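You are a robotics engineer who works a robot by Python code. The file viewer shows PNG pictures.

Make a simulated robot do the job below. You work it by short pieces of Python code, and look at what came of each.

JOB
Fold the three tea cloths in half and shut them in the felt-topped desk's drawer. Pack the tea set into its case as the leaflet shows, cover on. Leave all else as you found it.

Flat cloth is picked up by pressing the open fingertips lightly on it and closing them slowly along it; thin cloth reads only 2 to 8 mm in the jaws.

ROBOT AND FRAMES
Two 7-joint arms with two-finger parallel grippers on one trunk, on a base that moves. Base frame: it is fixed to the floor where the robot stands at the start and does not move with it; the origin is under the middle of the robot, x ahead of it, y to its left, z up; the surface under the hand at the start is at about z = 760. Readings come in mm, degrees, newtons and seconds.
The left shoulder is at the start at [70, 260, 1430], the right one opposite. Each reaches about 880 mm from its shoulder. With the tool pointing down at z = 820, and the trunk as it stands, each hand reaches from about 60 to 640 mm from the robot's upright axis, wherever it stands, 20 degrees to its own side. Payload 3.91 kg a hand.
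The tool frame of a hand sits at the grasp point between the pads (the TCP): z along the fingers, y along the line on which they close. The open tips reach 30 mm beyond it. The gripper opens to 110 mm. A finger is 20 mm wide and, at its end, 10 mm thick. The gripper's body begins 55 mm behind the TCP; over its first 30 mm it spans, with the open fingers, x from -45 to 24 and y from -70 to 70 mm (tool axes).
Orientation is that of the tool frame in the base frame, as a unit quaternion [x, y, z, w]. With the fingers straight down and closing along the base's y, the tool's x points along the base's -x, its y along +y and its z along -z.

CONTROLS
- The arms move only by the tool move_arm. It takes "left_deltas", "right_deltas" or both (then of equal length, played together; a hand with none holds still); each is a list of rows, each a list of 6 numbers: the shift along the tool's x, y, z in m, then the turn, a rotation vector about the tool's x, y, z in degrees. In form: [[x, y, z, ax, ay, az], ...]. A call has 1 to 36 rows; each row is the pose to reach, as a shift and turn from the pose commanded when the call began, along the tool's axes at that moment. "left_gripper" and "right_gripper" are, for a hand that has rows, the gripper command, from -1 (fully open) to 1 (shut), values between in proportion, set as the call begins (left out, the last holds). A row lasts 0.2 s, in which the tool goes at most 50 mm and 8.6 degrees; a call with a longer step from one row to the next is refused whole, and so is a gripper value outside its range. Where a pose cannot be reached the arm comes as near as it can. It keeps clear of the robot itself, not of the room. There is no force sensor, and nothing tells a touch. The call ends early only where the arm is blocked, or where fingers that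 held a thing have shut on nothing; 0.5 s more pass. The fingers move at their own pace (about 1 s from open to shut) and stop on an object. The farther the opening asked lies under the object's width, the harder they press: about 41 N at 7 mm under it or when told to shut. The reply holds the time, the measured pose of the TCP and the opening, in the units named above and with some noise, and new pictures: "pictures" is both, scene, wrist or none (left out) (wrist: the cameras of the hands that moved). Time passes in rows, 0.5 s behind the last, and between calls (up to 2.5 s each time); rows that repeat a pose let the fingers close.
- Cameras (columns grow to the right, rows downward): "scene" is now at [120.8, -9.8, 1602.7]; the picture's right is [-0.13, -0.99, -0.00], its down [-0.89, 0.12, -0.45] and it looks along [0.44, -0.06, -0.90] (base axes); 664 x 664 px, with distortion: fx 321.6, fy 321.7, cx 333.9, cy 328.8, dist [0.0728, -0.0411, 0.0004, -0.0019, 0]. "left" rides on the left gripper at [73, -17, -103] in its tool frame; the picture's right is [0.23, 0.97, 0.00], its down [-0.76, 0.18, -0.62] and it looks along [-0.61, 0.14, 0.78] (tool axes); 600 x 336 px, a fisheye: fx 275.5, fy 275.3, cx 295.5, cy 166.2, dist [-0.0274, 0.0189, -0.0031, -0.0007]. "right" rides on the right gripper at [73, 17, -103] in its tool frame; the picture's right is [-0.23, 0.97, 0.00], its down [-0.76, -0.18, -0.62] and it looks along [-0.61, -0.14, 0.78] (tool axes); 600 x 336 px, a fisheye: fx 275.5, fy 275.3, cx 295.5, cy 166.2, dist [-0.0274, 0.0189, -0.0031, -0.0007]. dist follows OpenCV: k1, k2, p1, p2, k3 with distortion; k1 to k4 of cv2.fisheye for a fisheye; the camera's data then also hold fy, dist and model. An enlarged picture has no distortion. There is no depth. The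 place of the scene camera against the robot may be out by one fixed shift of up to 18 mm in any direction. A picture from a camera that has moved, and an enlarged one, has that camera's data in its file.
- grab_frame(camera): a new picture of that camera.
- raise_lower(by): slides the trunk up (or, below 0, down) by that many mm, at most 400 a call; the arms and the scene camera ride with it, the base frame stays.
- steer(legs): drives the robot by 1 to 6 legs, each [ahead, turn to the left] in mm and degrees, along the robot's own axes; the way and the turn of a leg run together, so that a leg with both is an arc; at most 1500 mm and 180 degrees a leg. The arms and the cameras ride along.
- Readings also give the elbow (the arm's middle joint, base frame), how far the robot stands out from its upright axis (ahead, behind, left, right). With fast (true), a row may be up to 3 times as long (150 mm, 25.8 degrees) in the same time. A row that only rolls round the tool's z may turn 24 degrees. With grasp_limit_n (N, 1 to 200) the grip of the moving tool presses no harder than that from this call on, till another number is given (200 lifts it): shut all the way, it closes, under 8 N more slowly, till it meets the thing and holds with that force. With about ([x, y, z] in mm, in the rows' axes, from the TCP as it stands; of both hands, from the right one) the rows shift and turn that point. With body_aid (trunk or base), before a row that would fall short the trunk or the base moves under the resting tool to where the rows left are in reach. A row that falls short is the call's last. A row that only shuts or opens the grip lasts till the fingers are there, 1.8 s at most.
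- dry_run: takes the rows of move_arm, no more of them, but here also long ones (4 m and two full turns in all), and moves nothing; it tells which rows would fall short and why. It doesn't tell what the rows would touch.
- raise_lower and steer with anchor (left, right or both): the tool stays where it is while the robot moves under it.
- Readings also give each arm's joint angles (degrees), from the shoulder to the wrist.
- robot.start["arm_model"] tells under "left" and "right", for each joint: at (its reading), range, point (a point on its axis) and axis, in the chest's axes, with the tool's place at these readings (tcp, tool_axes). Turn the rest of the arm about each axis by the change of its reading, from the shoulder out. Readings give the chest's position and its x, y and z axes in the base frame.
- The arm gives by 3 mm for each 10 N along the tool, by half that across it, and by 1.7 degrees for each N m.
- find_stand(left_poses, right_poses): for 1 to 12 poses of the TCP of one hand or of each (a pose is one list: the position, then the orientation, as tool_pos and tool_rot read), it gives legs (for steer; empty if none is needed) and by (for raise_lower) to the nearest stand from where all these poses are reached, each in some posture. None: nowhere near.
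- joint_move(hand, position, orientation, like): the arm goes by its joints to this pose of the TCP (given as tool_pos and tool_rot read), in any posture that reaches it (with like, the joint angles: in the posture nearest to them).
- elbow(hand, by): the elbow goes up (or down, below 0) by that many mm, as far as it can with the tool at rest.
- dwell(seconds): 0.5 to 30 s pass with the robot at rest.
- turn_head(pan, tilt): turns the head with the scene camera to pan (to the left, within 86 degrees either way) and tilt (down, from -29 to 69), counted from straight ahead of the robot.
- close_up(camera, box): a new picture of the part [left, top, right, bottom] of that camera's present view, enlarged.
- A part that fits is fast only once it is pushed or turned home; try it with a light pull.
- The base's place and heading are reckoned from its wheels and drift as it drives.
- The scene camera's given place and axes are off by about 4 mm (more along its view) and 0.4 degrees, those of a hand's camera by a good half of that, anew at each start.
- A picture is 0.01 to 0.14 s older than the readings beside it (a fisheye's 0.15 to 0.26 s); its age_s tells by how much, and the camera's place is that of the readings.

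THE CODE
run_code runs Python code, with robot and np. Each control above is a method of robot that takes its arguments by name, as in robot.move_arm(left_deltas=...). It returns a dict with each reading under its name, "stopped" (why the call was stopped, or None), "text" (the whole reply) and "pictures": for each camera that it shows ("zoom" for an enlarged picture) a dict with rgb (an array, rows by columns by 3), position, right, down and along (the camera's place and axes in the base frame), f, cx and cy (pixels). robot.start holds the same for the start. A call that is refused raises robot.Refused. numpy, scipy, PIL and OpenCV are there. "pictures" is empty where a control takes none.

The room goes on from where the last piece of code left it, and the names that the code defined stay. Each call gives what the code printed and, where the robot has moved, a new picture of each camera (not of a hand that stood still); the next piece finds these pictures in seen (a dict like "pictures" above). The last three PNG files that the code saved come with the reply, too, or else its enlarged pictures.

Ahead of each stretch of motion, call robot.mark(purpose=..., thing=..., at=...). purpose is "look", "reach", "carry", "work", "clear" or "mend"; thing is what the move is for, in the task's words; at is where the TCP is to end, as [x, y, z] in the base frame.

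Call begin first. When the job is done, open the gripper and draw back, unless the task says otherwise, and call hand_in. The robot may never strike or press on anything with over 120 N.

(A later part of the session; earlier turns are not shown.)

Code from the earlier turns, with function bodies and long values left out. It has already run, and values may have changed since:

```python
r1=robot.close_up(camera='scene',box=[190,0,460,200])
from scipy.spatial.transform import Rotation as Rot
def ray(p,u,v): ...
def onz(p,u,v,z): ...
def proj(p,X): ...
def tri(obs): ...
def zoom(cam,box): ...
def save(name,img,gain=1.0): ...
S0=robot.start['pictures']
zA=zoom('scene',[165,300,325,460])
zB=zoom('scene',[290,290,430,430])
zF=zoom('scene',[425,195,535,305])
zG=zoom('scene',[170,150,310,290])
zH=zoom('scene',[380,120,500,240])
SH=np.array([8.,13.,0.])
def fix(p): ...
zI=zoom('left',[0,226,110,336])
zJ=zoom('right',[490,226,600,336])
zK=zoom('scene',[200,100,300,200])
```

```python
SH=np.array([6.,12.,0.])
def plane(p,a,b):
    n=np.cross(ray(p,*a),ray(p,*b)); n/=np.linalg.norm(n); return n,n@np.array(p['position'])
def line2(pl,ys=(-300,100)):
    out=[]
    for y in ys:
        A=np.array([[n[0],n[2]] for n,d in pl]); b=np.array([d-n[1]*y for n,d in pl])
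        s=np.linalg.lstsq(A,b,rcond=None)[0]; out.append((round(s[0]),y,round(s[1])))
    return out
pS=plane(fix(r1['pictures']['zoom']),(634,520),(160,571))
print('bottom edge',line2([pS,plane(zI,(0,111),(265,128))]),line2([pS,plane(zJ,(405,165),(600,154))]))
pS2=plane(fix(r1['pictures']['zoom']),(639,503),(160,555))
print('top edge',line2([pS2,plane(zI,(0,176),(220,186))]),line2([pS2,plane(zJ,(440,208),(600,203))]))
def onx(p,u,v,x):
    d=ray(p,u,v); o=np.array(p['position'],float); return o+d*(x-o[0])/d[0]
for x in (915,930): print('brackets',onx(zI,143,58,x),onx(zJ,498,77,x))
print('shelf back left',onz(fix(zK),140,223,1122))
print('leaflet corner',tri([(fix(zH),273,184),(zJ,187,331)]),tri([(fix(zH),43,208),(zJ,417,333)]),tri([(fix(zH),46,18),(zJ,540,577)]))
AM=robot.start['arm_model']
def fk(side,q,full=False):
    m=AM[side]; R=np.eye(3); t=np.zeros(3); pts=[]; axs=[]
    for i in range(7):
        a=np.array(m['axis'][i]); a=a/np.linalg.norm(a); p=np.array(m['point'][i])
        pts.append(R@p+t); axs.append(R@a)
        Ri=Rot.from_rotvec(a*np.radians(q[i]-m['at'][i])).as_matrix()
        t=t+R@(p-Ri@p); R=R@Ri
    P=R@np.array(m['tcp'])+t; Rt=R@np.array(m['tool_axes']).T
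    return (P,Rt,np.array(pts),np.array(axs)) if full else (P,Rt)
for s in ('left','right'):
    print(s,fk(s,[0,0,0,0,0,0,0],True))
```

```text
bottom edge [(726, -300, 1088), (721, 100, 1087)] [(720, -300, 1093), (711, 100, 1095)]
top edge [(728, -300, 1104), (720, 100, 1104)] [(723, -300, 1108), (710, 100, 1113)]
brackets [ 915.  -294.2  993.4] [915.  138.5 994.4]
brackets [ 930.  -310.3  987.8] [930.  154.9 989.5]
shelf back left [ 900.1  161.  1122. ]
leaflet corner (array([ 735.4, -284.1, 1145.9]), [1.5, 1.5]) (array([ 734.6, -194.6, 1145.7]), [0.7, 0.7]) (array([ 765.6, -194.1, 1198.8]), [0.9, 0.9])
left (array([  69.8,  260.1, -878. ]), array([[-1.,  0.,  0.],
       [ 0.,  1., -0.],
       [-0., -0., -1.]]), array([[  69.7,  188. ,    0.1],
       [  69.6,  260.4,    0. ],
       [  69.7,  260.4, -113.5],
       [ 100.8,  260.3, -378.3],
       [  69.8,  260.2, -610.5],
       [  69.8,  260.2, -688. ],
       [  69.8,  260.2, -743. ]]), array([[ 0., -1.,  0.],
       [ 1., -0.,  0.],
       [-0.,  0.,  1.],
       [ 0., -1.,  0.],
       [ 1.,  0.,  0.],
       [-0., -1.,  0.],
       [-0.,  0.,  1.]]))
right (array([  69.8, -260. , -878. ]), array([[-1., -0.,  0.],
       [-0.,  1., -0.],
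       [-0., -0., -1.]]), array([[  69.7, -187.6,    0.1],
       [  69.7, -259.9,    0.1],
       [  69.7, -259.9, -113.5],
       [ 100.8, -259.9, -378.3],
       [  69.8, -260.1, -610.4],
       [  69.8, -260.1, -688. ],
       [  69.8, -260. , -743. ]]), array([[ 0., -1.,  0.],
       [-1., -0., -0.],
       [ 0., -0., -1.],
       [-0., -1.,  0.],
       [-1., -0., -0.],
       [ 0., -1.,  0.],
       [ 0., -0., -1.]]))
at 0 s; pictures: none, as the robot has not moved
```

```python
from scipy.optimize import least_squares
from scipy.spatial.transform import Slerp
def Rz(a): return Rot.from_euler('z',a,degrees=True).as_matrix()
def Ry(a): return Rot.from_euler('y',a,degrees=True).as_matrix()
def Rx(a): return Rot.from_euler('x',a,degrees=True).as_matrix()
DOWN=Rot.from_quat([0,1,0,0]).as_matrix()
def quat(R): return Rot.from_matrix(R).as_quat().tolist()
def rv(R): return np.degrees(Rot.from_matrix(R).as_rotvec())
ST={'last':robot.start}
def meas(side,r=None):
    r=r or ST['last']; return np.array(r[side+'_tool_pos'],float),Rot.from_quat(r[side+'_tool_rot']).as_matrix()
CMD={s:meas(s) for s in ('left','right')}
def chest(r=None):
    r=r or ST['last']; return np.array(r['chest position'],float),np.array(r['chest axes'],float).T
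def ik(side,P,R,base,q0=None,n=12,wq=0.0):
    # base=(x,y,heading,chest z)
    Rc=Rz(base[2]); c=np.array([base[0],base[1],base[3]])
    Pl=Rc.T@(np.array(P,float)-c); Rl=Rc.T@R
    rg=np.array(AM[side]['range']); mid=rg.mean(1); half=(rg[:,1]-rg[:,0])/2
    rs=np.random.RandomState(0); out=[]
    for k in range(n if q0 is None else 1):
        x0=np.clip(q0,rg[:,0]+.01,rg[:,1]-.01) if q0 is not None else mid+half*rs.uniform(-.7,.7,7)
        def f(q):
            p,r=fk(side,q)
            return np.r_[p-Pl,rv(r@Rl.T)*3,0.6*((q-mid)/half)**5,wq*(q-x0)]
        s=least_squares(f,x0,bounds=(rg[:,0],rg[:,1]),max_nfev=60)
        e=np.linalg.norm(s.fun[:6]); mg=np.min(np.minimum(s.x-rg[:,0],rg[:,1]-s.x))
        out.append((e>1.5,e if e>1.5 else -mg,s.x,e,mg))
    out.sort(key=lambda t:t[:2]); b=out[0]
    return b[2],round(b[3],1),round(b[4],1)
def traj(W,win=2.0):
    """W: {side:[(pos,R,v),...]} (equal length); v = mm per row on the way to that point. Returns {side:[(pos,R)]}"""
    sides=list(W); n=len(W[sides[0]])
    pts={s:[CMD[s]]+[(np.array(w[0],float),w[1]) for w in W[s]] for s in sides}
    T=[0.]
    for i in range(n):
        d=0.05
        for s in sides:
            w=W[s][i]; v=w[2] if len(w)>2 else 45; om=w[3] if len(w)>3 else 8.0
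            d=max(d,np.linalg.norm(pts[s][i+1][0]-pts[s][i][0])/v,np.linalg.norm(rv(pts[s][i+1][1]@pts[s][i][1].T))/om)
        T.append(T[-1]+d)
    T=np.array(T); tot=T[-1]+win; N=int(np.ceil(tot-0.15)); N=max(N,1); out={}
    for s in sides:
        P=np.array([p for p,_ in pts[s]]); sl=Slerp(T,Rot.from_matrix([r for _,r in pts[s]])); L=[]
        for k in range(1,N+1):
            ts=np.clip(k*tot/N-np.linspace(0,win,15),0,T[-1])
            L.append((np.array([np.interp(ts,T,P[:,j]).mean() for j in range(3)]),sl(ts).mean().as_matrix()))
        out[s]=L
    return out
def rows(side,L):
    p0,R0=CMD[side]
    return [list(map(float,np.r_[R0.T@(p-p0)/1000,rv(R0.T@R)])) for p,R in L]
def gcmd(w): return float(np.clip(1-2*w/110.,-1,1))
def report(r,sides=('left','right')):
    for s in sides:
        p,R=meas(s,r)
        print(' ',s,'pos',p,'err',p-CMD[s][0],'rot err',rv(R@CMD[s][1].T),'grip',r[s+'_grip_width'],'q',r[s+'_joint angles'],'elbow',r[s+'_elbow'])
    print('  t',r['t'],'stopped',r['stopped'],'base',r['robot x, y, heading'],'chest',r['chest position'])
def play(Ls,grip=None,pics='none',quiet=False,**kw):
    a={}
    for s,L in Ls.items():
        a[s+'_deltas']=rows(s,L)
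        if grip and s in grip: a[s+'_gripper']=gcmd(grip[s])
    r=robot.move_arm(pictures=pics,**a,**kw); ST['last']=r
    for s,L in Ls.items(): CMD[s]=L[-1]
    if not quiet or r['stopped']: report(r,list(Ls))
    if r['stopped']:
        print(r['text'])
        for s in Ls: CMD[s]=meas(s,r)
        raise RuntimeError('stopped: '+str(r['stopped']))
    return r
def go(W,grip=None,win=2.0,**kw): return play(traj(W,win),grip,**kw)
def dry(W,win=2.0):
    Ls=traj(W,win); n=len(list(Ls.values())[0])
    if n>36:
        idx=np.linspace(0,n-1,36).round().astype(int); Ls={s:[L[i] for i in idx] for s,L in Ls.items()}
    r=robot.dry_run(**{s+'_deltas':rows(s,L) for s,L in Ls.items()}); print(n,'rows:',r['text']); return r
RL=Rz(-90)@DOWN; RR=Rz(90)@DOWN
print(RL,RR)
import time; t0=time.time()
for name,yc,hs in (('cream',207,(0,10,20)),('rust',-93,(0,-10,10)),('teal',-395,(-20,-30,-40))):
    for h in hs:
        b=(-120,0,h,1260)
        print(name,h,ik('left',(452,yc+80,790),RL,b,n=5),ik('right',(452,yc-80,790),RR,b,n=5))
print(time.time()-t0)
```

```text
[[-0.  1.  0.]
 [ 1.  0.  0.]
 [ 0.  0. -1.]] [[-0. -1.  0.]
 [-1.  0.  0.]
 [ 0.  0. -1.]]
cream 0 (array([  75.3,   27.9, -106.8,   68.6,  -63.4,   -3.7,   41.8]), np.float64(0.0), np.float64(20.6)) (array([ 49.5, -23. , -31.6,  29.8, -40.2, -72.9, -12.9]), np.float64(21.0), np.float64(0.0))
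cream 10 (array([  76.1,    9.8, -110.7,   50.2,  -63.6,    3.5,   33.7]), np.float64(0.0), np.float64(20.4)) (array([ 54.2, -15.7, -29.4,  26. , -57.9, -72.1,   6.3]), np.float64(0.0), np.float64(7.3))
cream 20 (array([ 54. ,  -7.8, -19. ,  27.4, -51. , -76. , -42.3]), np.float64(0.0), np.float64(15.2)) (array([  75.9,   -0.3, -111.6,   52.4,  -64.4,    1.4,   75.7]), np.float64(0.0), np.float64(19.6))
rust 0 (array([ 62.1, -14.1, -59.5,  22.9, -73.8, -42.8,  23. ]), np.float64(0.0), np.float64(8.9)) (array([  76.9,   14.4, -111. ,   66.4,  -62.8,   -2.3,   53.9]), np.float64(0.0), np.float64(21.2))
rust -10 (array([  75.1,    3.5, -108.3,   59.4,  -66.1,   -3.3,   67.6]), np.float64(0.0), np.float64(17.9)) (array([  75.3,   -3.1, -111.6,   45.2,  -65. ,    3.5,   41.9]), np.float64(0.0), np.float64(19.0))
rust 10 (array([ 49.1, -23. , -29.7,  30. , -41.7, -76.4, -22.7]), np.float64(10.0), np.float64(0.0)) (array([  76.3,   30.2, -109.6,   80.9,  -62. ,   -7.6,   60.9]), np.float64(0.0), np.float64(22.0))
teal -20 (array([ 54.9, -23. , -24.2,  19.5, -21.2, -67.1, -17. ]), np.float64(36.6), np.float64(0.0)) (array([  58.5,   -0.5,   -0.8,   16.8,   -1.8,  -75.3, -107.4]), np.float64(0.0), np.float64(14.8))
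teal -30 (array([ 59.3, -20. , -11.5,  10.6,  -0.1, -71.7, -36.9]), np.float64(1.2), np.float64(3.0)) (array([  61.5,  -10.1,   -5.4,   10.4,    0. ,  -65.6, -108.6]), np.float64(29.5), np.float64(8.4))
teal -40 (array([ 52.8,  -2.9, -15.8,  30.7, -56.8, -77.1,  18.1]), np.float64(0.0), np.float64(20.1)) (array([  60.8,  -18.9,  -10.2,   10.4,    0. ,  -59.4, -108.7]), np.float64(61.2), np.float64(4.1))
8.523401021957397
at 0 s; pictures: none, as the robot has not moved
```

```python
def mg(side,P,R,b,n=3):
    q,e,m=ik(side,P,R,b,n=n); return int(m) if e<1.5 else -int(e)
for b in [(-60,0,4,1260),(-60,0,4,1200),(0,0,4,1260),(0,0,4,1330),(-100,0,4,1200)]:
    o=[]
    for (x,yc,z) in ((452,207,790),(452,-93,790),(250,105,830),(110,105,720)):
        o.append((mg('left',(x,yc+80,z),RL,b),mg('right',(x,yc-80,z),RR,b)))
    print(b,o)
for b in [(-60,0,-30,1260),(-60,0,-30,1200),(0,0,-30,1260),(0,-20,-30,1260),(40,-25,-30,1260)]:
    print(b,[(mg('left',(x,yc+80,z),RL,b),mg('right',(x,yc-80,z),RR,b)) for (x,yc,z) in ((455,-395,790),(250,105,830),(200,20,830))])
```

```text
(-60, 0, 4, 1260) [(21, 2), (10, 21), (16, 14), (14, 7)]
(-60, 0, 4, 1200) [(20, 3), (11, 20), (8, 13), (7, 2)]
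(0, 0, 4, 1260) [(21, 5), (13, 21), (7, 8), (16, 14)]
(0, 0, 4, 1330) [(25, 5), (12, 23), (17, 11), (31, 27)]
(-100, 0, 4, 1200) [(20, 0), (7, 20), (15, 16), (11, 6)]
(-60, 0, -30, 1260) [(7, 17), (-13, -25), (-18, 1)]
(-60, 0, -30, 1200) [(6, 20), (-54, -31), (-56, 0)]
(0, 0, -30, 1260) [(6, 17), (-33, -25), (-20, 0)]
(0, -20, -30, 1260) [(10, 17), (-31, -33), (-27, -3)]
(40, -25, -30, 1260) [(11, 21), (-37, -8), (-26, -12)]
at 0 s; pictures: none, as the robot has not moved
```

```python
def asif(P,R,b):
    c,Rc=chest(); T=Rc@Rz(b[2]).T
    return T@(np.array(P,float)-np.array([b[0],b[1],b[3]]))+c, T@R
def drylong(W):
    r=robot.dry_run(**{s+'_deltas':rows(s,L) for s,L in W.items()}); print(r['text']); return r
b=(-60,-3,5.4,1290)
for tilt in (30,45):
    Rh=Ry(-tilt)@RL; zt=Rh[:,2]; bar=np.array([266,104,685.])
    g=bar-16*zt
    L=[asif(g-130*zt+[0,0,40],Rh,b),asif(g,Rh,b)]+[asif(g-[d,0,0],Rh,b) for d in (100,150,200,250,300)]
    r=drylong({'left':L})
    print([ik('left',g-[d,0,0],Rh,b,n=4) for d in (0,250)])
print(r.keys())
```

```text
left hand would fall short: row 1, 2, 3, 4, 5, 6, 7 (row 1: the arm would meet the robot's body; short by 313.0 mm and 85.0 degrees; no clear posture reaches the last pose from here; it does with the base -100.0 mm ahead and 0.0 to the left; it does with the tool turned by [-13.0, 1.0, -7.0] degrees about the base axes; with body_aid the robot looks for a place from which the rows are in reach)
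[(array([  29.5,   21. , -109.2,   99.7,   32.4,  -75.1,  -18.5]), np.float64(0.0), np.float64(37.8)), (array([-38.4,  13.4, -62.8, 104.1,  60.2, -28. , -92.3]), np.float64(0.0), np.float64(23.8))]
left hand would fall short: row 1, 2, 6, 7 (row 1: the arm would meet the robot's body; short by 329.0 mm and 85.0 degrees; no clear posture reaches the last pose from here; it does with the base -100.0 mm ahead and 0.0 to the left; it does with the tool turned by [-21.0, 2.0, -21.0] degrees about the base axes; with body_aid the robot looks for a place from which the rows are in reach)
[(array([-12.8,   9. , -57.6,  94. ,  49.5, -33.8, -84.5]), np.float64(0.0), np.float64(32.0)), (array([-39.3,  13.5, -64.5,  93.9,  59.8,  -6.7, -83.3]), np.float64(0.0), np.float64(24.2))]
dict_keys(['stopped', 'text', 'left hand would fall short', 'pictures'])
at 0 s; pictures: scene
```

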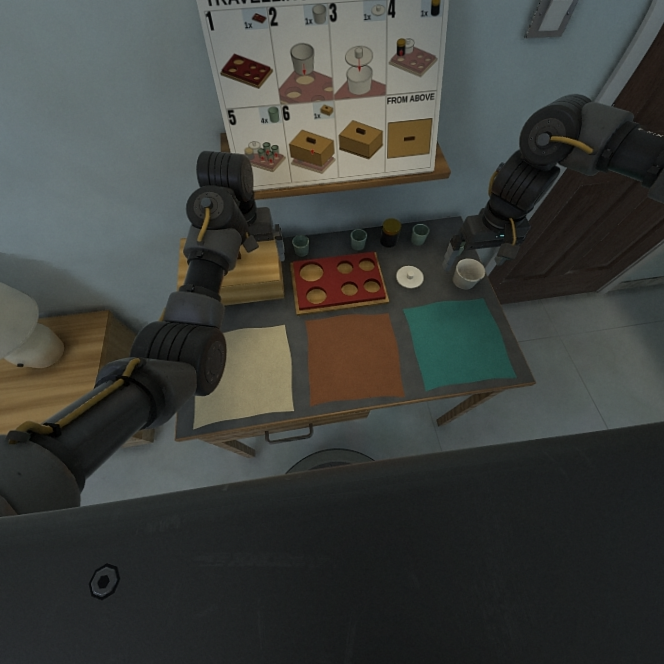

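```python
def dryq(W):
    r=robot.dry_run(**{s+'_deltas':rows(s,L) for s,L in W.items()}); return r['text'][:330]
def lin(L,step=40,ang=8):
    out=[L[0]]
    for (p0,R0),(p1,R1) in zip(L[:-1],L[1:]):
        n=int(np.ceil(max(np.linalg.norm(p1-p0)/step,np.linalg.norm(rv(R1@R0.T))/ang,1)))
        sl=Slerp([0,1],Rot.from_matrix([R0,R1]))
        out+=[(p0+(p1-p0)*k/n,sl(k/n).as_matrix()) for k in range(1,n+1)]
    return out
for b in [(-60,-3,5.4,1290),(-60,-3,5.4,1430),(-120,-3,5.4,1330)]:
  for tilt in (30,45):
    Rh=Ry(-tilt)@RL; zt=Rh[:,2]; bar=np.array([266,104,685.])
    g=bar-16*zt
    L=[asif([450,230,900],Rz(-45)@DOWN,b),asif([300,200,860],RL,b),asif(g-100*zt+[0,0,20],Rh,b),asif(g,Rh,b)]+[asif(g-[d,0,0],Rh,b) for d in (100,150,200,250)]
    print(b,tilt,dryq({'left':L}))
```

```text
(-60, -3, 5.4, 1290) 30 left hand would fall short: row 1, 2, 3, 4, 5, 6, 7, 8 (row 1: the arm would meet the robot's body; short by 89.0 mm and 40.0 degrees; another posture of the arm reaches the last pose; with body_aid the robot looks for a place from which the rows are in reach)
(-60, -3, 5.4, 1290) 45 left hand would fall short: row 1, 2, 3, 4, 5, 6, 7, 8 (row 1: the arm would meet the robot's body; short by 89.0 mm and 40.0 degrees; no clear posture reaches the last pose from here; it does with the base -100.0 mm ahead and 0.0 to the left; it does with the tool turned by [1.0, 15.0, 0.0] degrees about the base axes; with bod
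(-60, -3, 5.4, 1430) 30 every row is in reach
(-60, -3, 5.4, 1430) 45 left hand would fall short: row 8 (row 8: the arm would meet the robot's body; short by 41.0 mm and 0.0 degrees; no clear posture reaches the last pose from here; it does with the base -100.0 mm ahead and 0.0 to the left; it does with the tool turned by [-11.0, 1.0, -11.0] degrees about the base axes; with body_aid the robot loo
(-120, -3, 5.4, 1330) 30 left hand would fall short: row 1, 2, 3, 4, 5, 6, 7, 8 (row 1: the arm would meet the robot's body; short by 42.0 mm and 28.0 degrees; another posture of the arm reaches the last pose; with body_aid the robot looks for a place from which the rows are in reach)
(-120, -3, 5.4, 1330) 45 left hand would fall short: row 1, 2, 3, 4, 8 (row 1: the arm would meet the robot's body; short by 42.0 mm and 28.0 degrees; another posture of the arm reaches the last pose; with body_aid the robot looks for a place from which the rows are in reach)
at 0 s; pictures: scene
```

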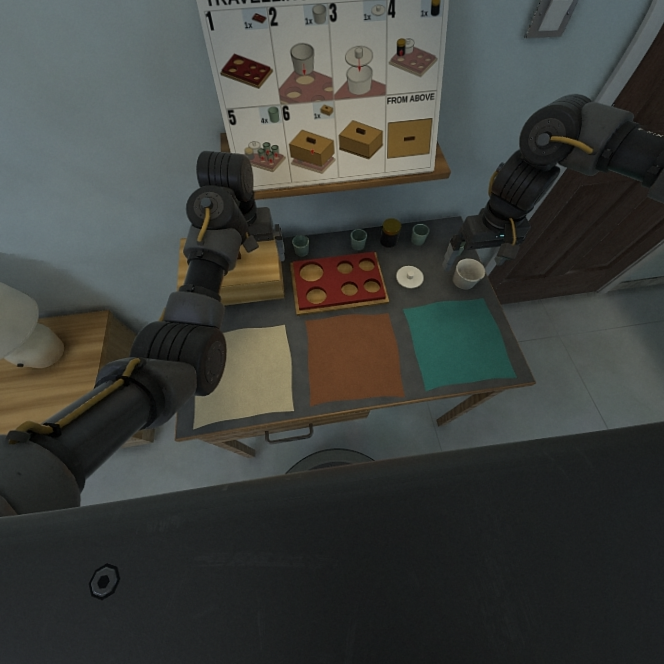

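```python
for b in [(-60,-3,5.4,1430),(-60,-3,5.4,1380),(-60,-3,5.4,1340),(-30,-3,5.4,1380),(-30,-3,8,1380),(0,0,6,1430),(0,0,6,1380)]:
    Rh=Ry(-30)@RL; zt=Rh[:,2]; bar=np.array([266,104,685.]); g=bar-16*zt
    L=[asif([450,230,b[3]-530],Rz(-45)@DOWN,b),asif(g-100*zt+[0,0,20],Rh,b),asif(g,Rh,b),asif(g-[240,0,0],Rh,b),asif(g-[240,0,0]-120*zt,Rh,b)]
    L+=[asif(p,RL,b) for p in ([452,285,880],[452,285,790],[452,285,910],[260,185,870],[110,185,720],[200,100,870],[452,-15,790],[452,-15,910],[260,185,870])]
    R_=[asif([450,-200,b[3]-500],RR,b)]+[asif(p,RR,b) for p in ([452,129,880],[452,129,790],[452,129,910],[260,29,870],[110,29,720],[200,-50,870],[452,-171,790],[452,-171,910],[260,29,870])]
    print(b,'\n  ',dryq({'left':L})[:170],'\n  ',dryq({'right':R_})[:170])
```

```text
(-60, -3, 5.4, 1430) 
   left hand would fall short: row 5, 12, 13 (row 5: the arm would meet the robot's body; short by 96.0 mm and 0.0 degrees; another posture of the arm reaches the last pose; 
   right hand would fall short: row 2, 3, 4, 5 (row 2: the arm would meet the robot's body; short by 45.0 mm and 0.0 degrees; another posture of the arm reaches the last pos
(-60, -3, 5.4, 1380) 
   left hand would fall short: row 5, 6, 7, 8, 9, 10, 12, 13, 14 (row 5: joint 3, 5 at its end (1 is at the shoulder); short by 111.0 mm and 0.0 degrees; another posture of  
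   right hand would fall short: row 2, 3, 4, 5 (row 2: the arm would meet the other arm; short by 35.0 mm and 0.0 degrees; another posture of the arm reaches the last pose; 
(-60, -3, 5.4, 1340) 
   left hand would fall short: row 5, 9, 12, 13, 14 (row 5: the arm would meet the robot's body; short by 76.0 mm and 0.0 degrees; another posture of the arm reaches the las 
   right hand would fall short: row 2, 3, 4, 5 (row 2: the arm would meet the other arm; short by 44.0 mm and 0.0 degrees; another posture of the arm reaches the last pose; 
(-30, -3, 5.4, 1380) 
   left hand would fall short: row 1, 2, 3, 4, 5, 6, 7, 8, 9, 10, 12, 13, 14 (row 1: the arm would meet the robot's body; short by 96.0 mm and 25.0 degrees; another posture  
   right hand would fall short: row 2, 3, 4, 5 (row 2: the arm would meet the other arm; short by 22.0 mm and 0.0 degrees; another posture of the arm reaches the last pose; 
(-30, -3, 8, 1380) 
   left hand would fall short: row 4, 5, 6, 7, 8, 9, 10, 12, 13, 14 (row 4: the arm would meet the robot's body; short by 12.0 mm and 0.0 degrees; another posture of the arm 
   right hand would fall short: row 3, 4 (row 3: the arm would meet the other arm; short by 68.0 mm and 0.0 degrees; another posture of the arm reaches the last pose; with b
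(0, 0, 6, 1430) 
   left hand would fall short: row 1, 2, 3, 4, 5, 6, 7, 8, 9, 10, 11, 12 (row 1: the arm would meet the robot's body; short by 128.0 mm and 32.0 degrees; another posture of  
   right hand would fall short: row 2, 3, 4 (row 2: the arm would meet the other arm; short by 12.0 mm and 0.0 degrees; another posture of the arm reaches the last pose; wit
(0, 0, 6, 1380) 
   left hand would fall short: row 1, 2, 3, 4, 5, 6, 7, 8, 9, 10, 11, 12, 13, 14 (row 1: the arm would meet the robot's body; short by 128.0 mm and 32.0 degrees; another pos 
   right hand would fall short: row 2, 3 (row 2: the arm would meet the other arm; short by 6.0 mm and 0.0 degrees; another posture of the arm reaches the last pose; with bo
at 0 s; pictures: scene
```

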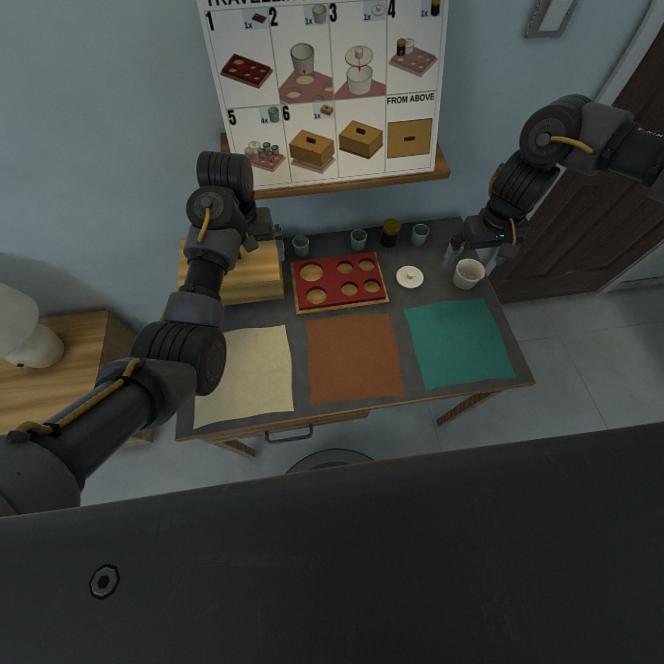

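```python
Mi=np.diag([1,-1,1.])
def mirror(pr):
    p,R=pr; return Mi@p, Mi@R@Mi
away=(np.array([600,400,1000.]),DOWN)
for b in [(-60,-3,6,1380),(-60,-3,6,1330),(-60,-3,6,1280),(-20,-3,6.5,1380),(-20,-3,6.5,1330),(-60,-3,15,1330)]:
    R_=[asif([450,-200,b[3]-500],RR,b)]+[asif(p,RR,b) for p in ([452,127,860],[452,127,788],[452,127,910],[260,25,870],[110,25,720])]
    L=[asif([450,300,b[3]-500],RL,b)]+[asif(p,RL,b) for p in ([452,-13,860],[452,-13,788],[452,-13,910],[260,185,870],[110,185,720])]
    print(b,'\n  ',dryq({'left':[away]*6,'right':R_})[:170],'\n  ',dryq({'left':[away]*6,'right':[mirror(x) for x in L]})[:170])
```

```text
(-60, -3, 6, 1380) 
   right hand would fall short: row 2, 3, 4 (row 2: the arm would meet the robot's body; short by 13.0 mm and 0.0 degrees; another posture of the arm reaches the last pose;  
   right hand would fall short: row 3, 4 (row 3: the arm would meet the robot's body; short by 56.0 mm and 0.0 degrees; another posture of the arm reaches the last pose; wit
(-60, -3, 6, 1330) 
   right hand would fall short: row 3, 4 (row 3: the arm would meet the robot's body; short by 48.0 mm and 0.0 degrees; another posture of the arm reaches the last pose; wit 
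   right hand would fall short: row 3 (row 3: the arm would meet the robot's body; short by 5.0 mm and 0.0 degrees; another posture of the arm reaches the last pose; with bo
(-60, -3, 6, 1280) 
   every row is in reach 
   every row is in reach
(-20, -3, 6.5, 1380) 
   right hand would fall short: row 3, 4 (row 3: the arm would meet the robot's body; short by 45.0 mm and 0.0 degrees; another posture of the arm reaches the last pose; wit 
   right hand would fall short: row 3 (row 3: the arm would meet the robot's body; short by 9.0 mm and 0.0 degrees; another posture of the arm reaches the last pose; with bo
(-20, -3, 6.5, 1330) 
   every row is in reach 
   every row is in reach
(-60, -3, 15, 1330) 
   every row is in reach 
   right hand would fall short: row 2, 3, 4 (row 2: joint 2 at its end (1 is at the shoulder); short by 45.0 mm and 0.0 degrees; another posture of the arm reaches the last
at 0 s; pictures: scene
```

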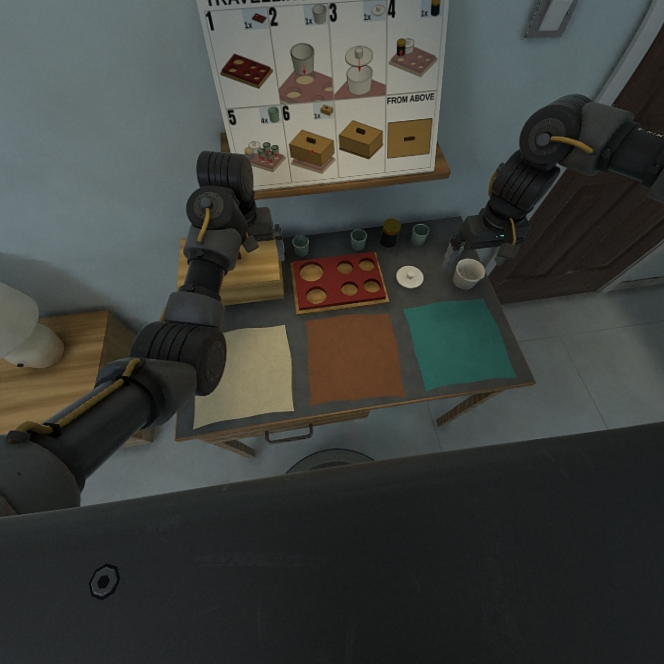

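```python
for b in [(-60,-3,6,1280),(-60,-3,6,1430),(-100,-3,6,1240)]:
  for tilt in (30,40):
    Rh=Ry(-tilt)@RL; zt=Rh[:,2]; bar=np.array([266,104,685.]); g=bar-16*zt
    L=[asif([450,300,b[3]-450],RL,b),asif(g-100*zt+[0,0,20],Rh,b),asif(g,Rh,b)]+[asif(g-[d,0,0],Rh,b) for d in (100,180,220,250,280)]
    print(b,tilt,dryq({'left':[away]*len(L),'right':[mirror(x) for x in L]})[:200])
b=(-60,-3,6,1280)
Rh=Ry(-30)@RL; zt=Rh[:,2]; g=bar-16*zt
def family(side,P,R,base,n=25):
    Rc=Rz(base[2]); c=np.array([base[0],base[1],base[3]]); Pl=Rc.T@(np.array(P,float)-c); Rl=Rc.T@R
    rg=np.array(AM[side]['range']); rs=np.random.RandomState(1); out=[]
    for k in range(n):
        x0=rg[:,0]+(rg[:,1]-rg[:,0])*rs.uniform(.1,.9,7)
        def f(q):
            p,r=fk(side,q); return np.r_[p-Pl,rv(r@Rl.T)*3]
        s=least_squares(f,x0,bounds=(rg[:,0],rg[:,1]),max_nfev=60)
        if np.linalg.norm(s.fun)<1: out.append((s.x,Rc@fk(side,s.x,True)[2][3]+c))
    return sorted(out,key=lambda t:t[1][2])
for q,e in family('left',g-100*zt+[0,0,20],Rh,b): print(q,e)
```

```text
(-60, -3, 6, 1280) 30 right hand would fall short: row 2, 3, 8 (row 2: joint 3, 5 at its end (1 is at the shoulder); short by 34.0 mm and 4.0 degrees; no clear posture reaches the last pose from here; it does with the base
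(-60, -3, 6, 1280) 40 right hand would fall short: row 2, 3, 7, 8 (row 2: joint 3, 5 at its end (1 is at the shoulder); short by 83.0 mm and 11.0 degrees; no clear posture reaches the last pose from here; it does with the 
(-60, -3, 6, 1430) 30 right hand would fall short: row 8 (row 8: the arm would meet the robot's body; short by 28.0 mm and 0.0 degrees; no clear posture reaches the last pose from here; it does with the base -100.0 mm ahea
(-60, -3, 6, 1430) 40 right hand would fall short: row 3, 4, 5, 6, 7, 8 (row 3: joint 3 at its end (1 is at the shoulder); short by 113.0 mm and 0.0 degrees; no clear posture reaches the last pose from here; it does with t
(-100, -3, 6, 1240) 30 right hand would fall short: row 2, 4, 5, 6, 7, 8 (row 2: joint 2, 3, 5 at its end (1 is at the shoulder); short by 11.0 mm and 1.0 degrees; another posture of the arm reaches the last pose; with body
(-100, -3, 6, 1240) 40 right hand would fall short: row 2, 3, 4, 5, 6, 7, 8 (row 2: joint 3, 5 at its end (1 is at the shoulder); short by 63.0 mm and 8.0 degrees; no clear posture reaches the last pose from here; it does w
[  -2.7   10.5  -42.9  124.5  -83.9 -102.6   29.9] [-18.2 311.5 903.5]
[  -2.6   10.6  -43.1  124.5  -83.6 -102.6   29.9] [-17.6 312.3 903.6]
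[  -2.    11.4  -44.4  124.5  -81.9 -102.4   29.7] [-14.1 317.2 904.3]
[   3.    16.1  -53.4  124.9  -70.1 -101.3   28.1] [ 11.5 347.5 911. ]
[ -22.5   -9.4  -47.6  124.5   84.   -51.7 -150. ] [-130.3  166.6  930.5]
[ -22.9  -10.1  -46.7  124.5   83.6  -51.7 -150.9] [-131.5  161.9  932.2]
[ -23.7  -10.6  -45.8  124.5   81.6  -51.4 -150.3] [-135.8  158.8  934.6]
[ 16.3  23.1 -75.  125.6 -43.3 -99.7  23.5] [ 77.5 395.  937. ]
[ 19.6  24.  -80.1 125.8 -37.3 -99.4  22.3] [ 93.3 401.4 944.4]
[ 21.8  24.4 -83.7 125.8 -33.1 -99.3  21.5] [104.1 404.8 949.6]
[ 22.7  24.5 -85.  125.8 -31.6 -99.2  21.2] [108.2 405.9 951.6]
[ -33.3  -22.9  -31.3  125.2   61.   -49.2 -153.3] [-166.    84.9  979.4]
[ -33.4  -22.9  -31.3  125.2   60.9  -49.2 -153.3] [-166.1   84.5  979.7]
[  35.2   23.9 -104.6  126.    -8.5  -98.8   16.5] [168.2 409.3 983.1]
[  35.9   23.7 -105.7  126.1   -7.2  -98.8   16.2] [171.5 408.8 984.9]
[  46.1   19.4 -122.6  126.    13.9  -98.8   11.8] [ 221.9  390.2 1014.5]
[  46.3   19.3 -123.   126.    14.4  -98.8   11.7] [ 223.   389.6 1015.2]
[  48.3   17.9 -126.6  126.    19.2  -98.9   10.7] [ 233.5  382.6 1021.8]
at 0 s; pictures: scene
```

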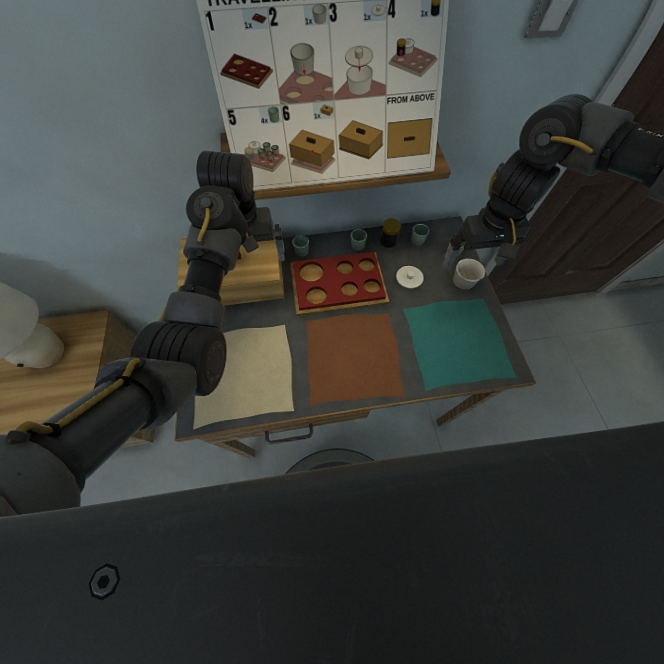

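```python
def resync(r):
    ST['last']=r
    for s in ('left','right'): CMD[s]=meas(s,r)
    report(r)
robot.mark(purpose='reach',thing="desk's drawer handle",at=[258,104,699])
r=robot.steer(legs=[[-60,6]]); resync(r); print(r['chest axes'])
zD2=zoom('scene',[250,370,360,480]); save('a.png',zD2,2.2)
print({a:b for a,b in zD2.items() if a!='rgb'})
```

```text
left pos [ 546.3  177.6 1029.1] err [0. 0. 0.] rot err [0. 0. 0.] grip 110.1 q [38.7, -9.2, -11.7, 67.5, 0.8, -107.1, 14.0] elbow [244.0, 224.0, 1158.0]
  right pos [ 515.7 -313.  1036. ] err [0. 0. 0.] rot err [0. 0. 0.] grip 110.1 q [73.4, 44.0, -86.7, 82.6, -80.1, -10.7, 127.3] elbow [343.0, -464.0, 1348.0]
  t 1.6 stopped None base [-56.3, -2.0, 6.3] chest [-59.2, -3.5, 1429.9]
[[0.9944, 0.1057, -0.0009], [-0.1057, 0.9944, 0.0003], [0.0009, -0.0003, 1.0]]
{'position': array([  61.8,   -0.4, 1602.6]), 'right': array([-0., -1., -0.]), 'down': array([-0.9,  0. , -0.4]), 'along': array([ 0.4, -0. , -0.9]), 'f': 1952.7, 'cx': 505.4, 'cy': -244.8, 'age_s': 0.085}
at 2 s; pictures: scene, right, left, a.png
```

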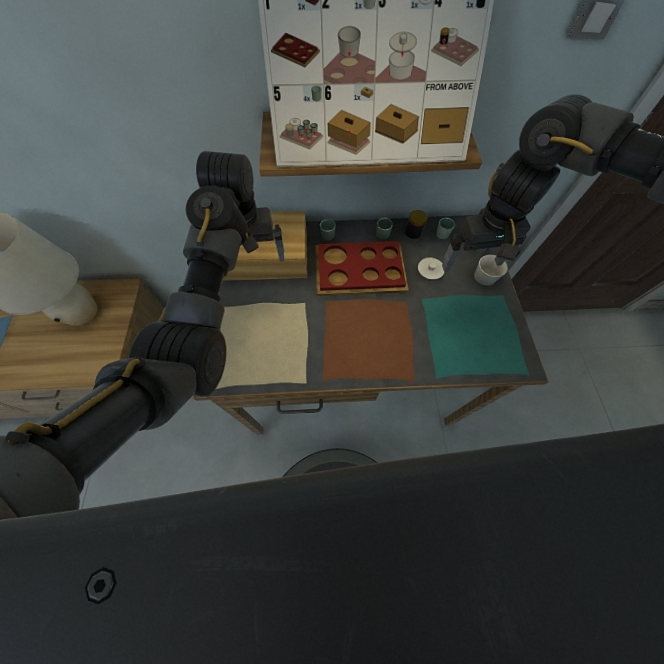

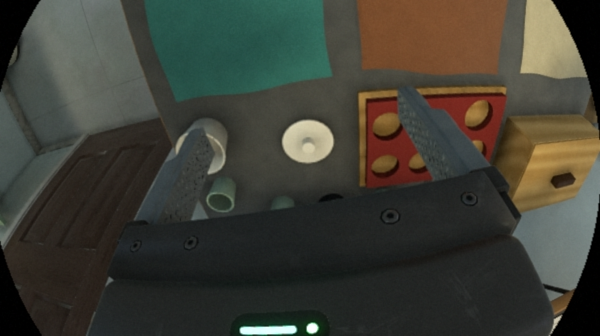

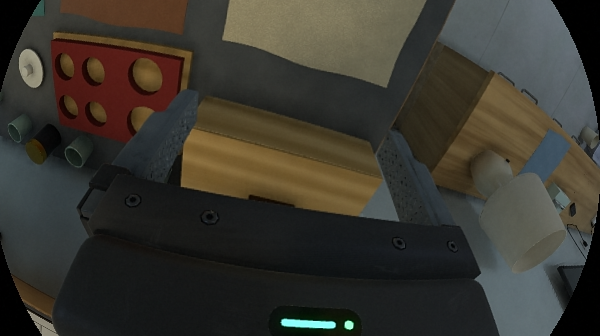

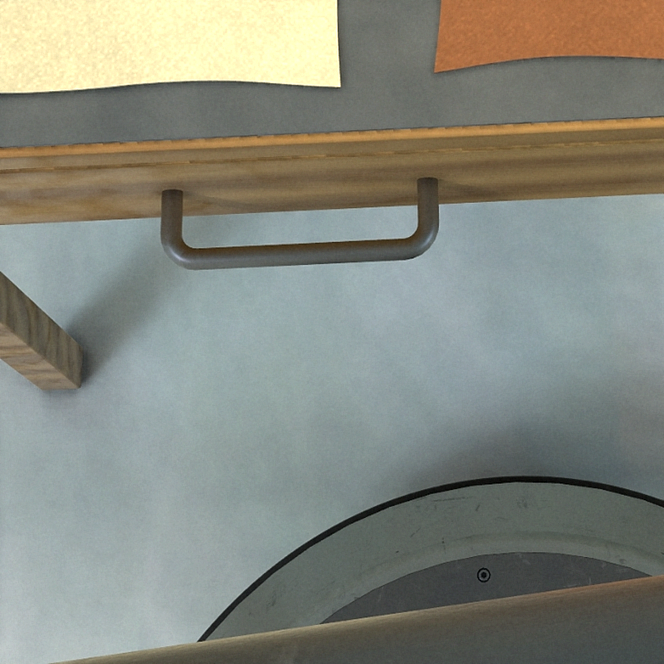

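```python
S1=dict(seen)
def fix(p,h=None):
    q=dict(p)
    if h is None:
        c,Rc=chest(); h=np.degrees(np.arctan2(Rc[1,0],Rc[0,0]))
    q['position']=np.array(p['position'])+Rz(h)@SH; return q
a0=fix(zA,0); b0=fix(zB,0); d2=fix(zD2)
print('cream NR',onz(a0,531,463,761),onz(d2,341,87,761),' rust NL',onz(b0,96,553,761),onz(d2,435,72,761))
for (u0,v0),(u1,v1) in (((418,547),(172,193)),((602,517),(427.5,181))):
    print(tri([(a0,u0,v0),(d2,u1,v1)]))
for z in (720,700,680,660,640):
    print(z,onz(d2,172,193,z),onz(d2,427.5,181,z),'bar',onz(d2,300,254.5,z),'edge top',onz(d2,300,135,760),'seam',onz(d2,300,157,z),'bottom',onz(d2,300,210,z))
zL1=zoom('left',[40,0,240,150]); zR1=zoom('right',[340,60,540,220]); zT1=zoom('scene',[305,200,425,320]); zU1=zoom('scene',[400,195,520,315]); zV1=zoom('right',[160,80,360,230]); zW1=zoom('left',[160,20,420,220]); zX1=zoom('scene',[205,190,325,310]); zY1=zoom('right',[480,90,600,220])
save('a.png',zT1,1.7);save('b.png',zU1,1.7);save('c.png',zV1,1.7)
```

```text
cream NR [321.4  79.8 761. ] [322.5  77.9 761. ]  rust NL [327.3  37.2 761. ] [328.2  36.1 761. ]
(array([288.1, 158.2, 718.5]), [0.6, 0.6])
(array([293.2,  41.9, 706.2]), [0.1, 0.1])
720 [287.6 157.4 720. ] [289.7  41.3 720. ] bar [258.2  98.8 720. ] edge top [301.6  95.8 760. ] seam [302.5  99.6 720. ] bottom [278.2  99.2 720. ]
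700 [292.6 160.7 700. ] [294.8  42.  700. ] bar [262.6 100.8 700. ] edge top [301.6  95.8 760. ] seam [307.8 101.6 700. ] bottom [283.  101.1 700. ]
680 [297.6 164.  680. ] [299.8  42.7 680. ] bar [266.9 102.7 680. ] edge top [301.6  95.8 760. ] seam [313.2 103.5 680. ] bottom [287.8 103.1 680. ]
660 [302.6 167.3 660. ] [304.9  43.3 660. ] bar [271.3 104.7 660. ] edge top [301.6  95.8 760. ] seam [318.5 105.5 660. ] bottom [292.6 105.1 660. ]
640 [307.7 170.6 640. ] [309.9  44.  640. ] bar [275.6 106.7 640. ] edge top [301.6  95.8 760. ] seam [323.9 107.5 640. ] bottom [297.4 107.  640. ]
at 2 s; pictures: a.png, b.png, c.png
```

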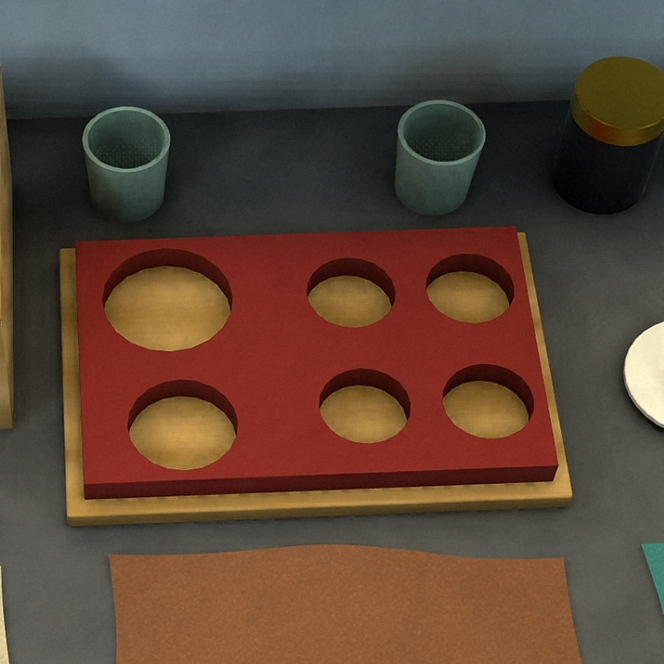

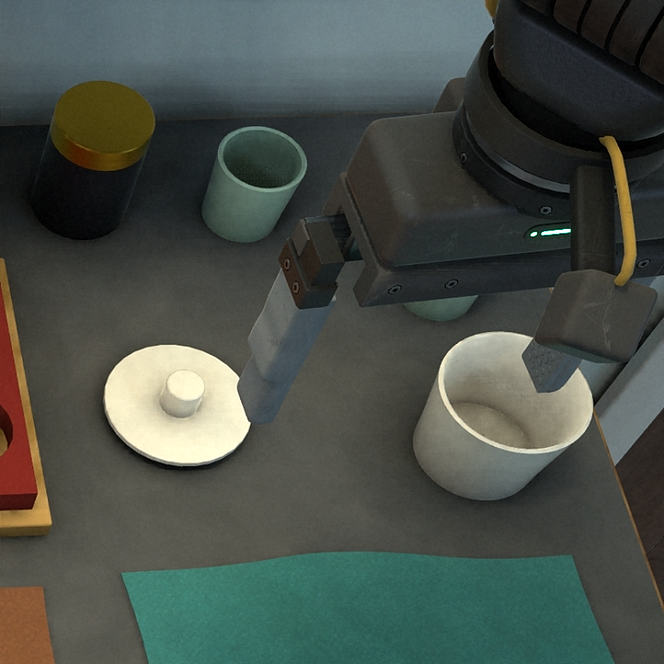

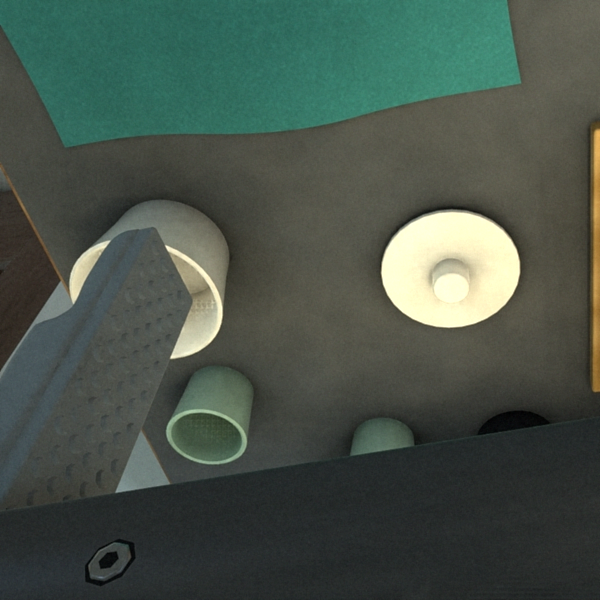

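```python
HD=1.1
RLd=Rz(HD)@RL; RRd=Rz(HD)@RR
Rh=Rz(HD)@Ry(-30)@RL; zt=Rh[:,2]; bar=np.array([268,103,675.]); g=bar-15*zt
pre=g-85*zt
W={'left':[([420,215,890],Rz(-40)@DOWN),([280,160,830],Rz(HD)@Ry(-18)@RL),(pre,Rh)]}
dry(W)
nx=Rz(HD)@np.array([1.,0,0]); ny=Rz(HD)@np.array([0,1.,0])
dry({'left':W['left']+[(g,Rh),(g-250*nx,Rh),(g-250*nx+[0,0,50],Rh)]})
print(pre)
```

```text
17 rows: every row is in reach
26 rows: every row is in reach
[218.  102.  761.6]
at 2 s; pictures: scene
```

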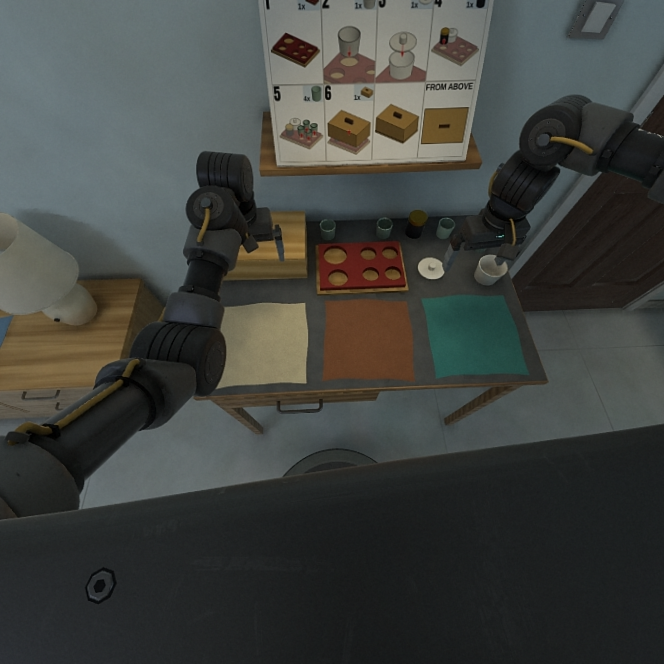

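```python
robot.mark(purpose='reach',thing="desk's drawer handle",at=g.tolist())
r=go(W,grip={'left':28})
zh=zoom('left',[130,20,430,240]); save('a.png',zh,1.8)
```

```text
left pos [217.2 102.2 762.2] err [-0.8  0.2  0.6] rot err [-0.   0.1 -0. ] grip 27.6 q [24.5, 16.3, -114.5, 84.3, 32.1, -66.0, -10.6] elbow [115.0, 357.0, 1087.0]
  t 6.0 stopped None base [-56.1, -2.0, 6.3] chest [-60.2, -3.3, 1429.9]
at 6 s; pictures: scene, left, a.png
```

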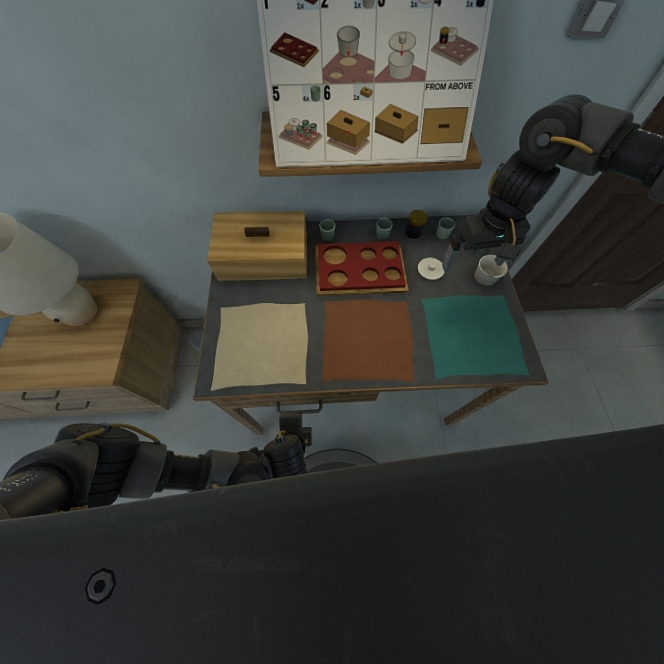

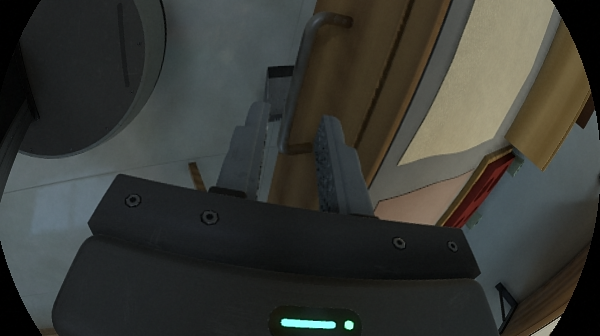

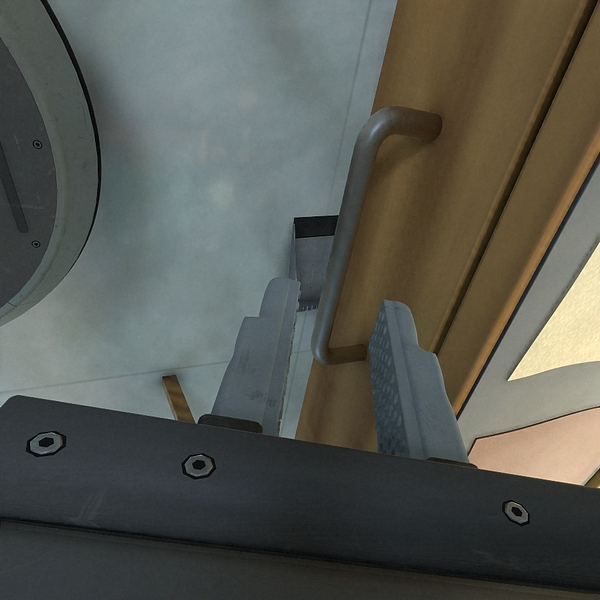

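```python
S2=dict(seen)
print(tri([(d2,172,193),(zh,433,127)]),tri([(d2,427.5,181),(zh,368,352)]))
print('cream NR',tri([(d2,341,87),(zh,507,380)]),onz(zh,507,380,761))
pb=plane(zh,(365,150),(321.5,330)); ps=plane(d2,(200,258.5),(400,250))
def line2f(pl,ys):
    out=[]
    for y in ys:
        A=np.array([[n[0],n[2]] for n,d in pl]); b=np.array([d-n[1]*y for n,d in pl])
        s=np.linalg.lstsq(A,b,rcond=None)[0]; out.append(np.array([s[0],y,s[1]]))
    return out
print('bar',line2f([pb,ps],(50,103,150)))
# hand camera alone: the bar's length is known from the scene view
for z in (665,675,685): print(z,onz(zh,433,127,z),onz(zh,368,352,z),onz(zh,365,150,z),onz(zh,321.5,330,z))
# fingertips as the model has them
p,R=meas('left')
print(proj(zh,[p+R@np.array([x,y,30.]) for x in (10,-10) for y in (-13.8,13.8)]))
zcov=zoom('scene',[200,185,320,305]); zcr=zoom('scene',[200,285,320,405])
save('a.png',zcov,1.6); save('b.png',zcr,1.3)
```

```text
(array([295.5, 160.4, 682.7]), [3.3, 3.3]) (array([297.5,  42. , 687.3]), [0.6, 0.6])
cream NR (array([321.5,  76. , 758.5]), [2.6, 2.6]) [313.8  77.5 761. ]
bar [array([268.5,  50. , 676.5]), array([267.9, 103. , 675.9]), array([267.4, 150. , 675.3])]
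665 [309.6 155.6 665. ] [318.   22.8 665. ] [274.9 141.2 665. ] [276.7  44.2 665. ]
675 [300.6 156.7 675. ] [308.5  31.3 675. ] [267.8 143.  675. ] [269.5  51.5 675. ]
685 [291.5 157.7 685. ] [299.   39.8 685. ] [260.7 144.9 685. ] [262.3  58.8 685. ]
[[308.1 279.7]
 [387.7 296.8]
 [298.  330. ]
 [371.7 344.5]]
at 6 s; pictures: a.png, b.png
```

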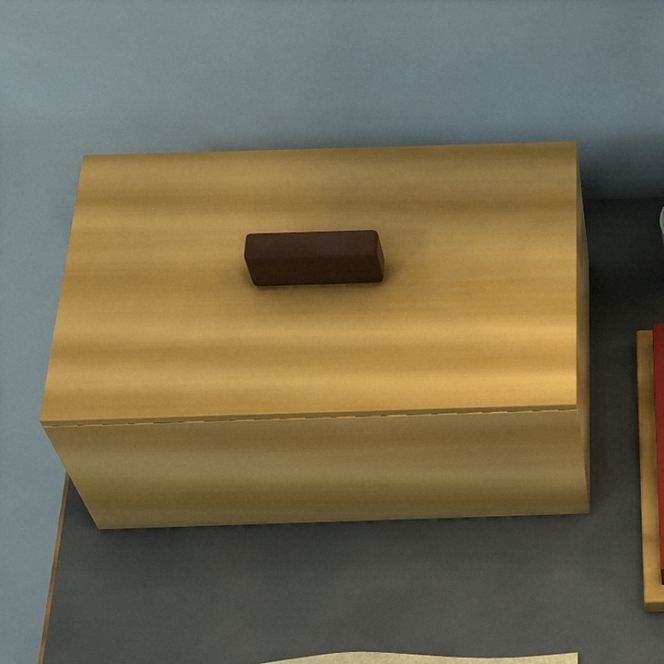

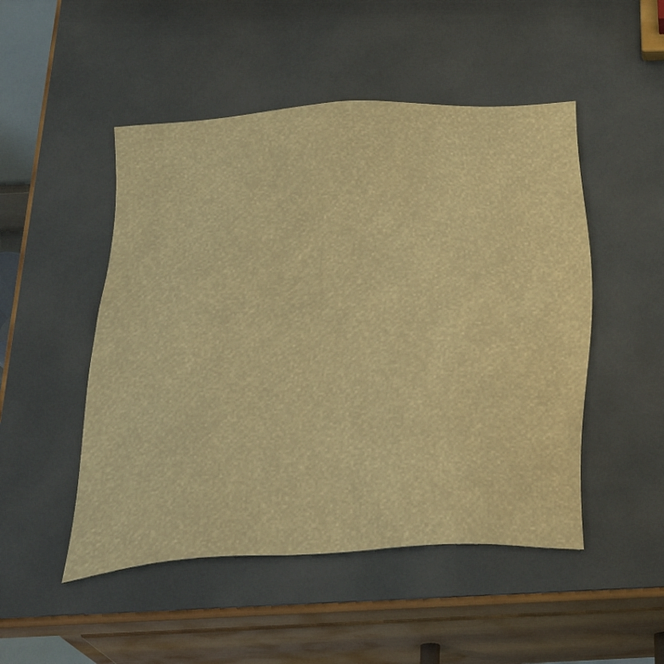

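```python
bar=np.array([267,103,680.]); g=bar-17*zt
robot.mark(purpose='reach',thing="desk's drawer handle",at=g.tolist())
r=go({'left':[(g-20*zt,Rh,35),(g,Rh,15)]},win=1.5)
f=robot.grab_frame(camera='left'); save('a.png',zoom('left',[180,20,420,240]),1.8)
print(f.keys())
```

```text
left pos [258.3 103.  694.6] err [-0.2  0.2 -0.1] rot err [0.  0.2 0.1] grip 27.6 q [20.4, 10.3, -104.2, 61.8, 19.1, -50.1, -5.3] elbow [102.0, 314.0, 1073.0]
  t 7.5 stopped None base [-56.1, -2.0, 6.3] chest [-59.9, -3.3, 1429.9]
dict_keys(['stopped', 'text', 'taken', 'pictures'])
at 7 s; pictures: scene, left, a.png
```

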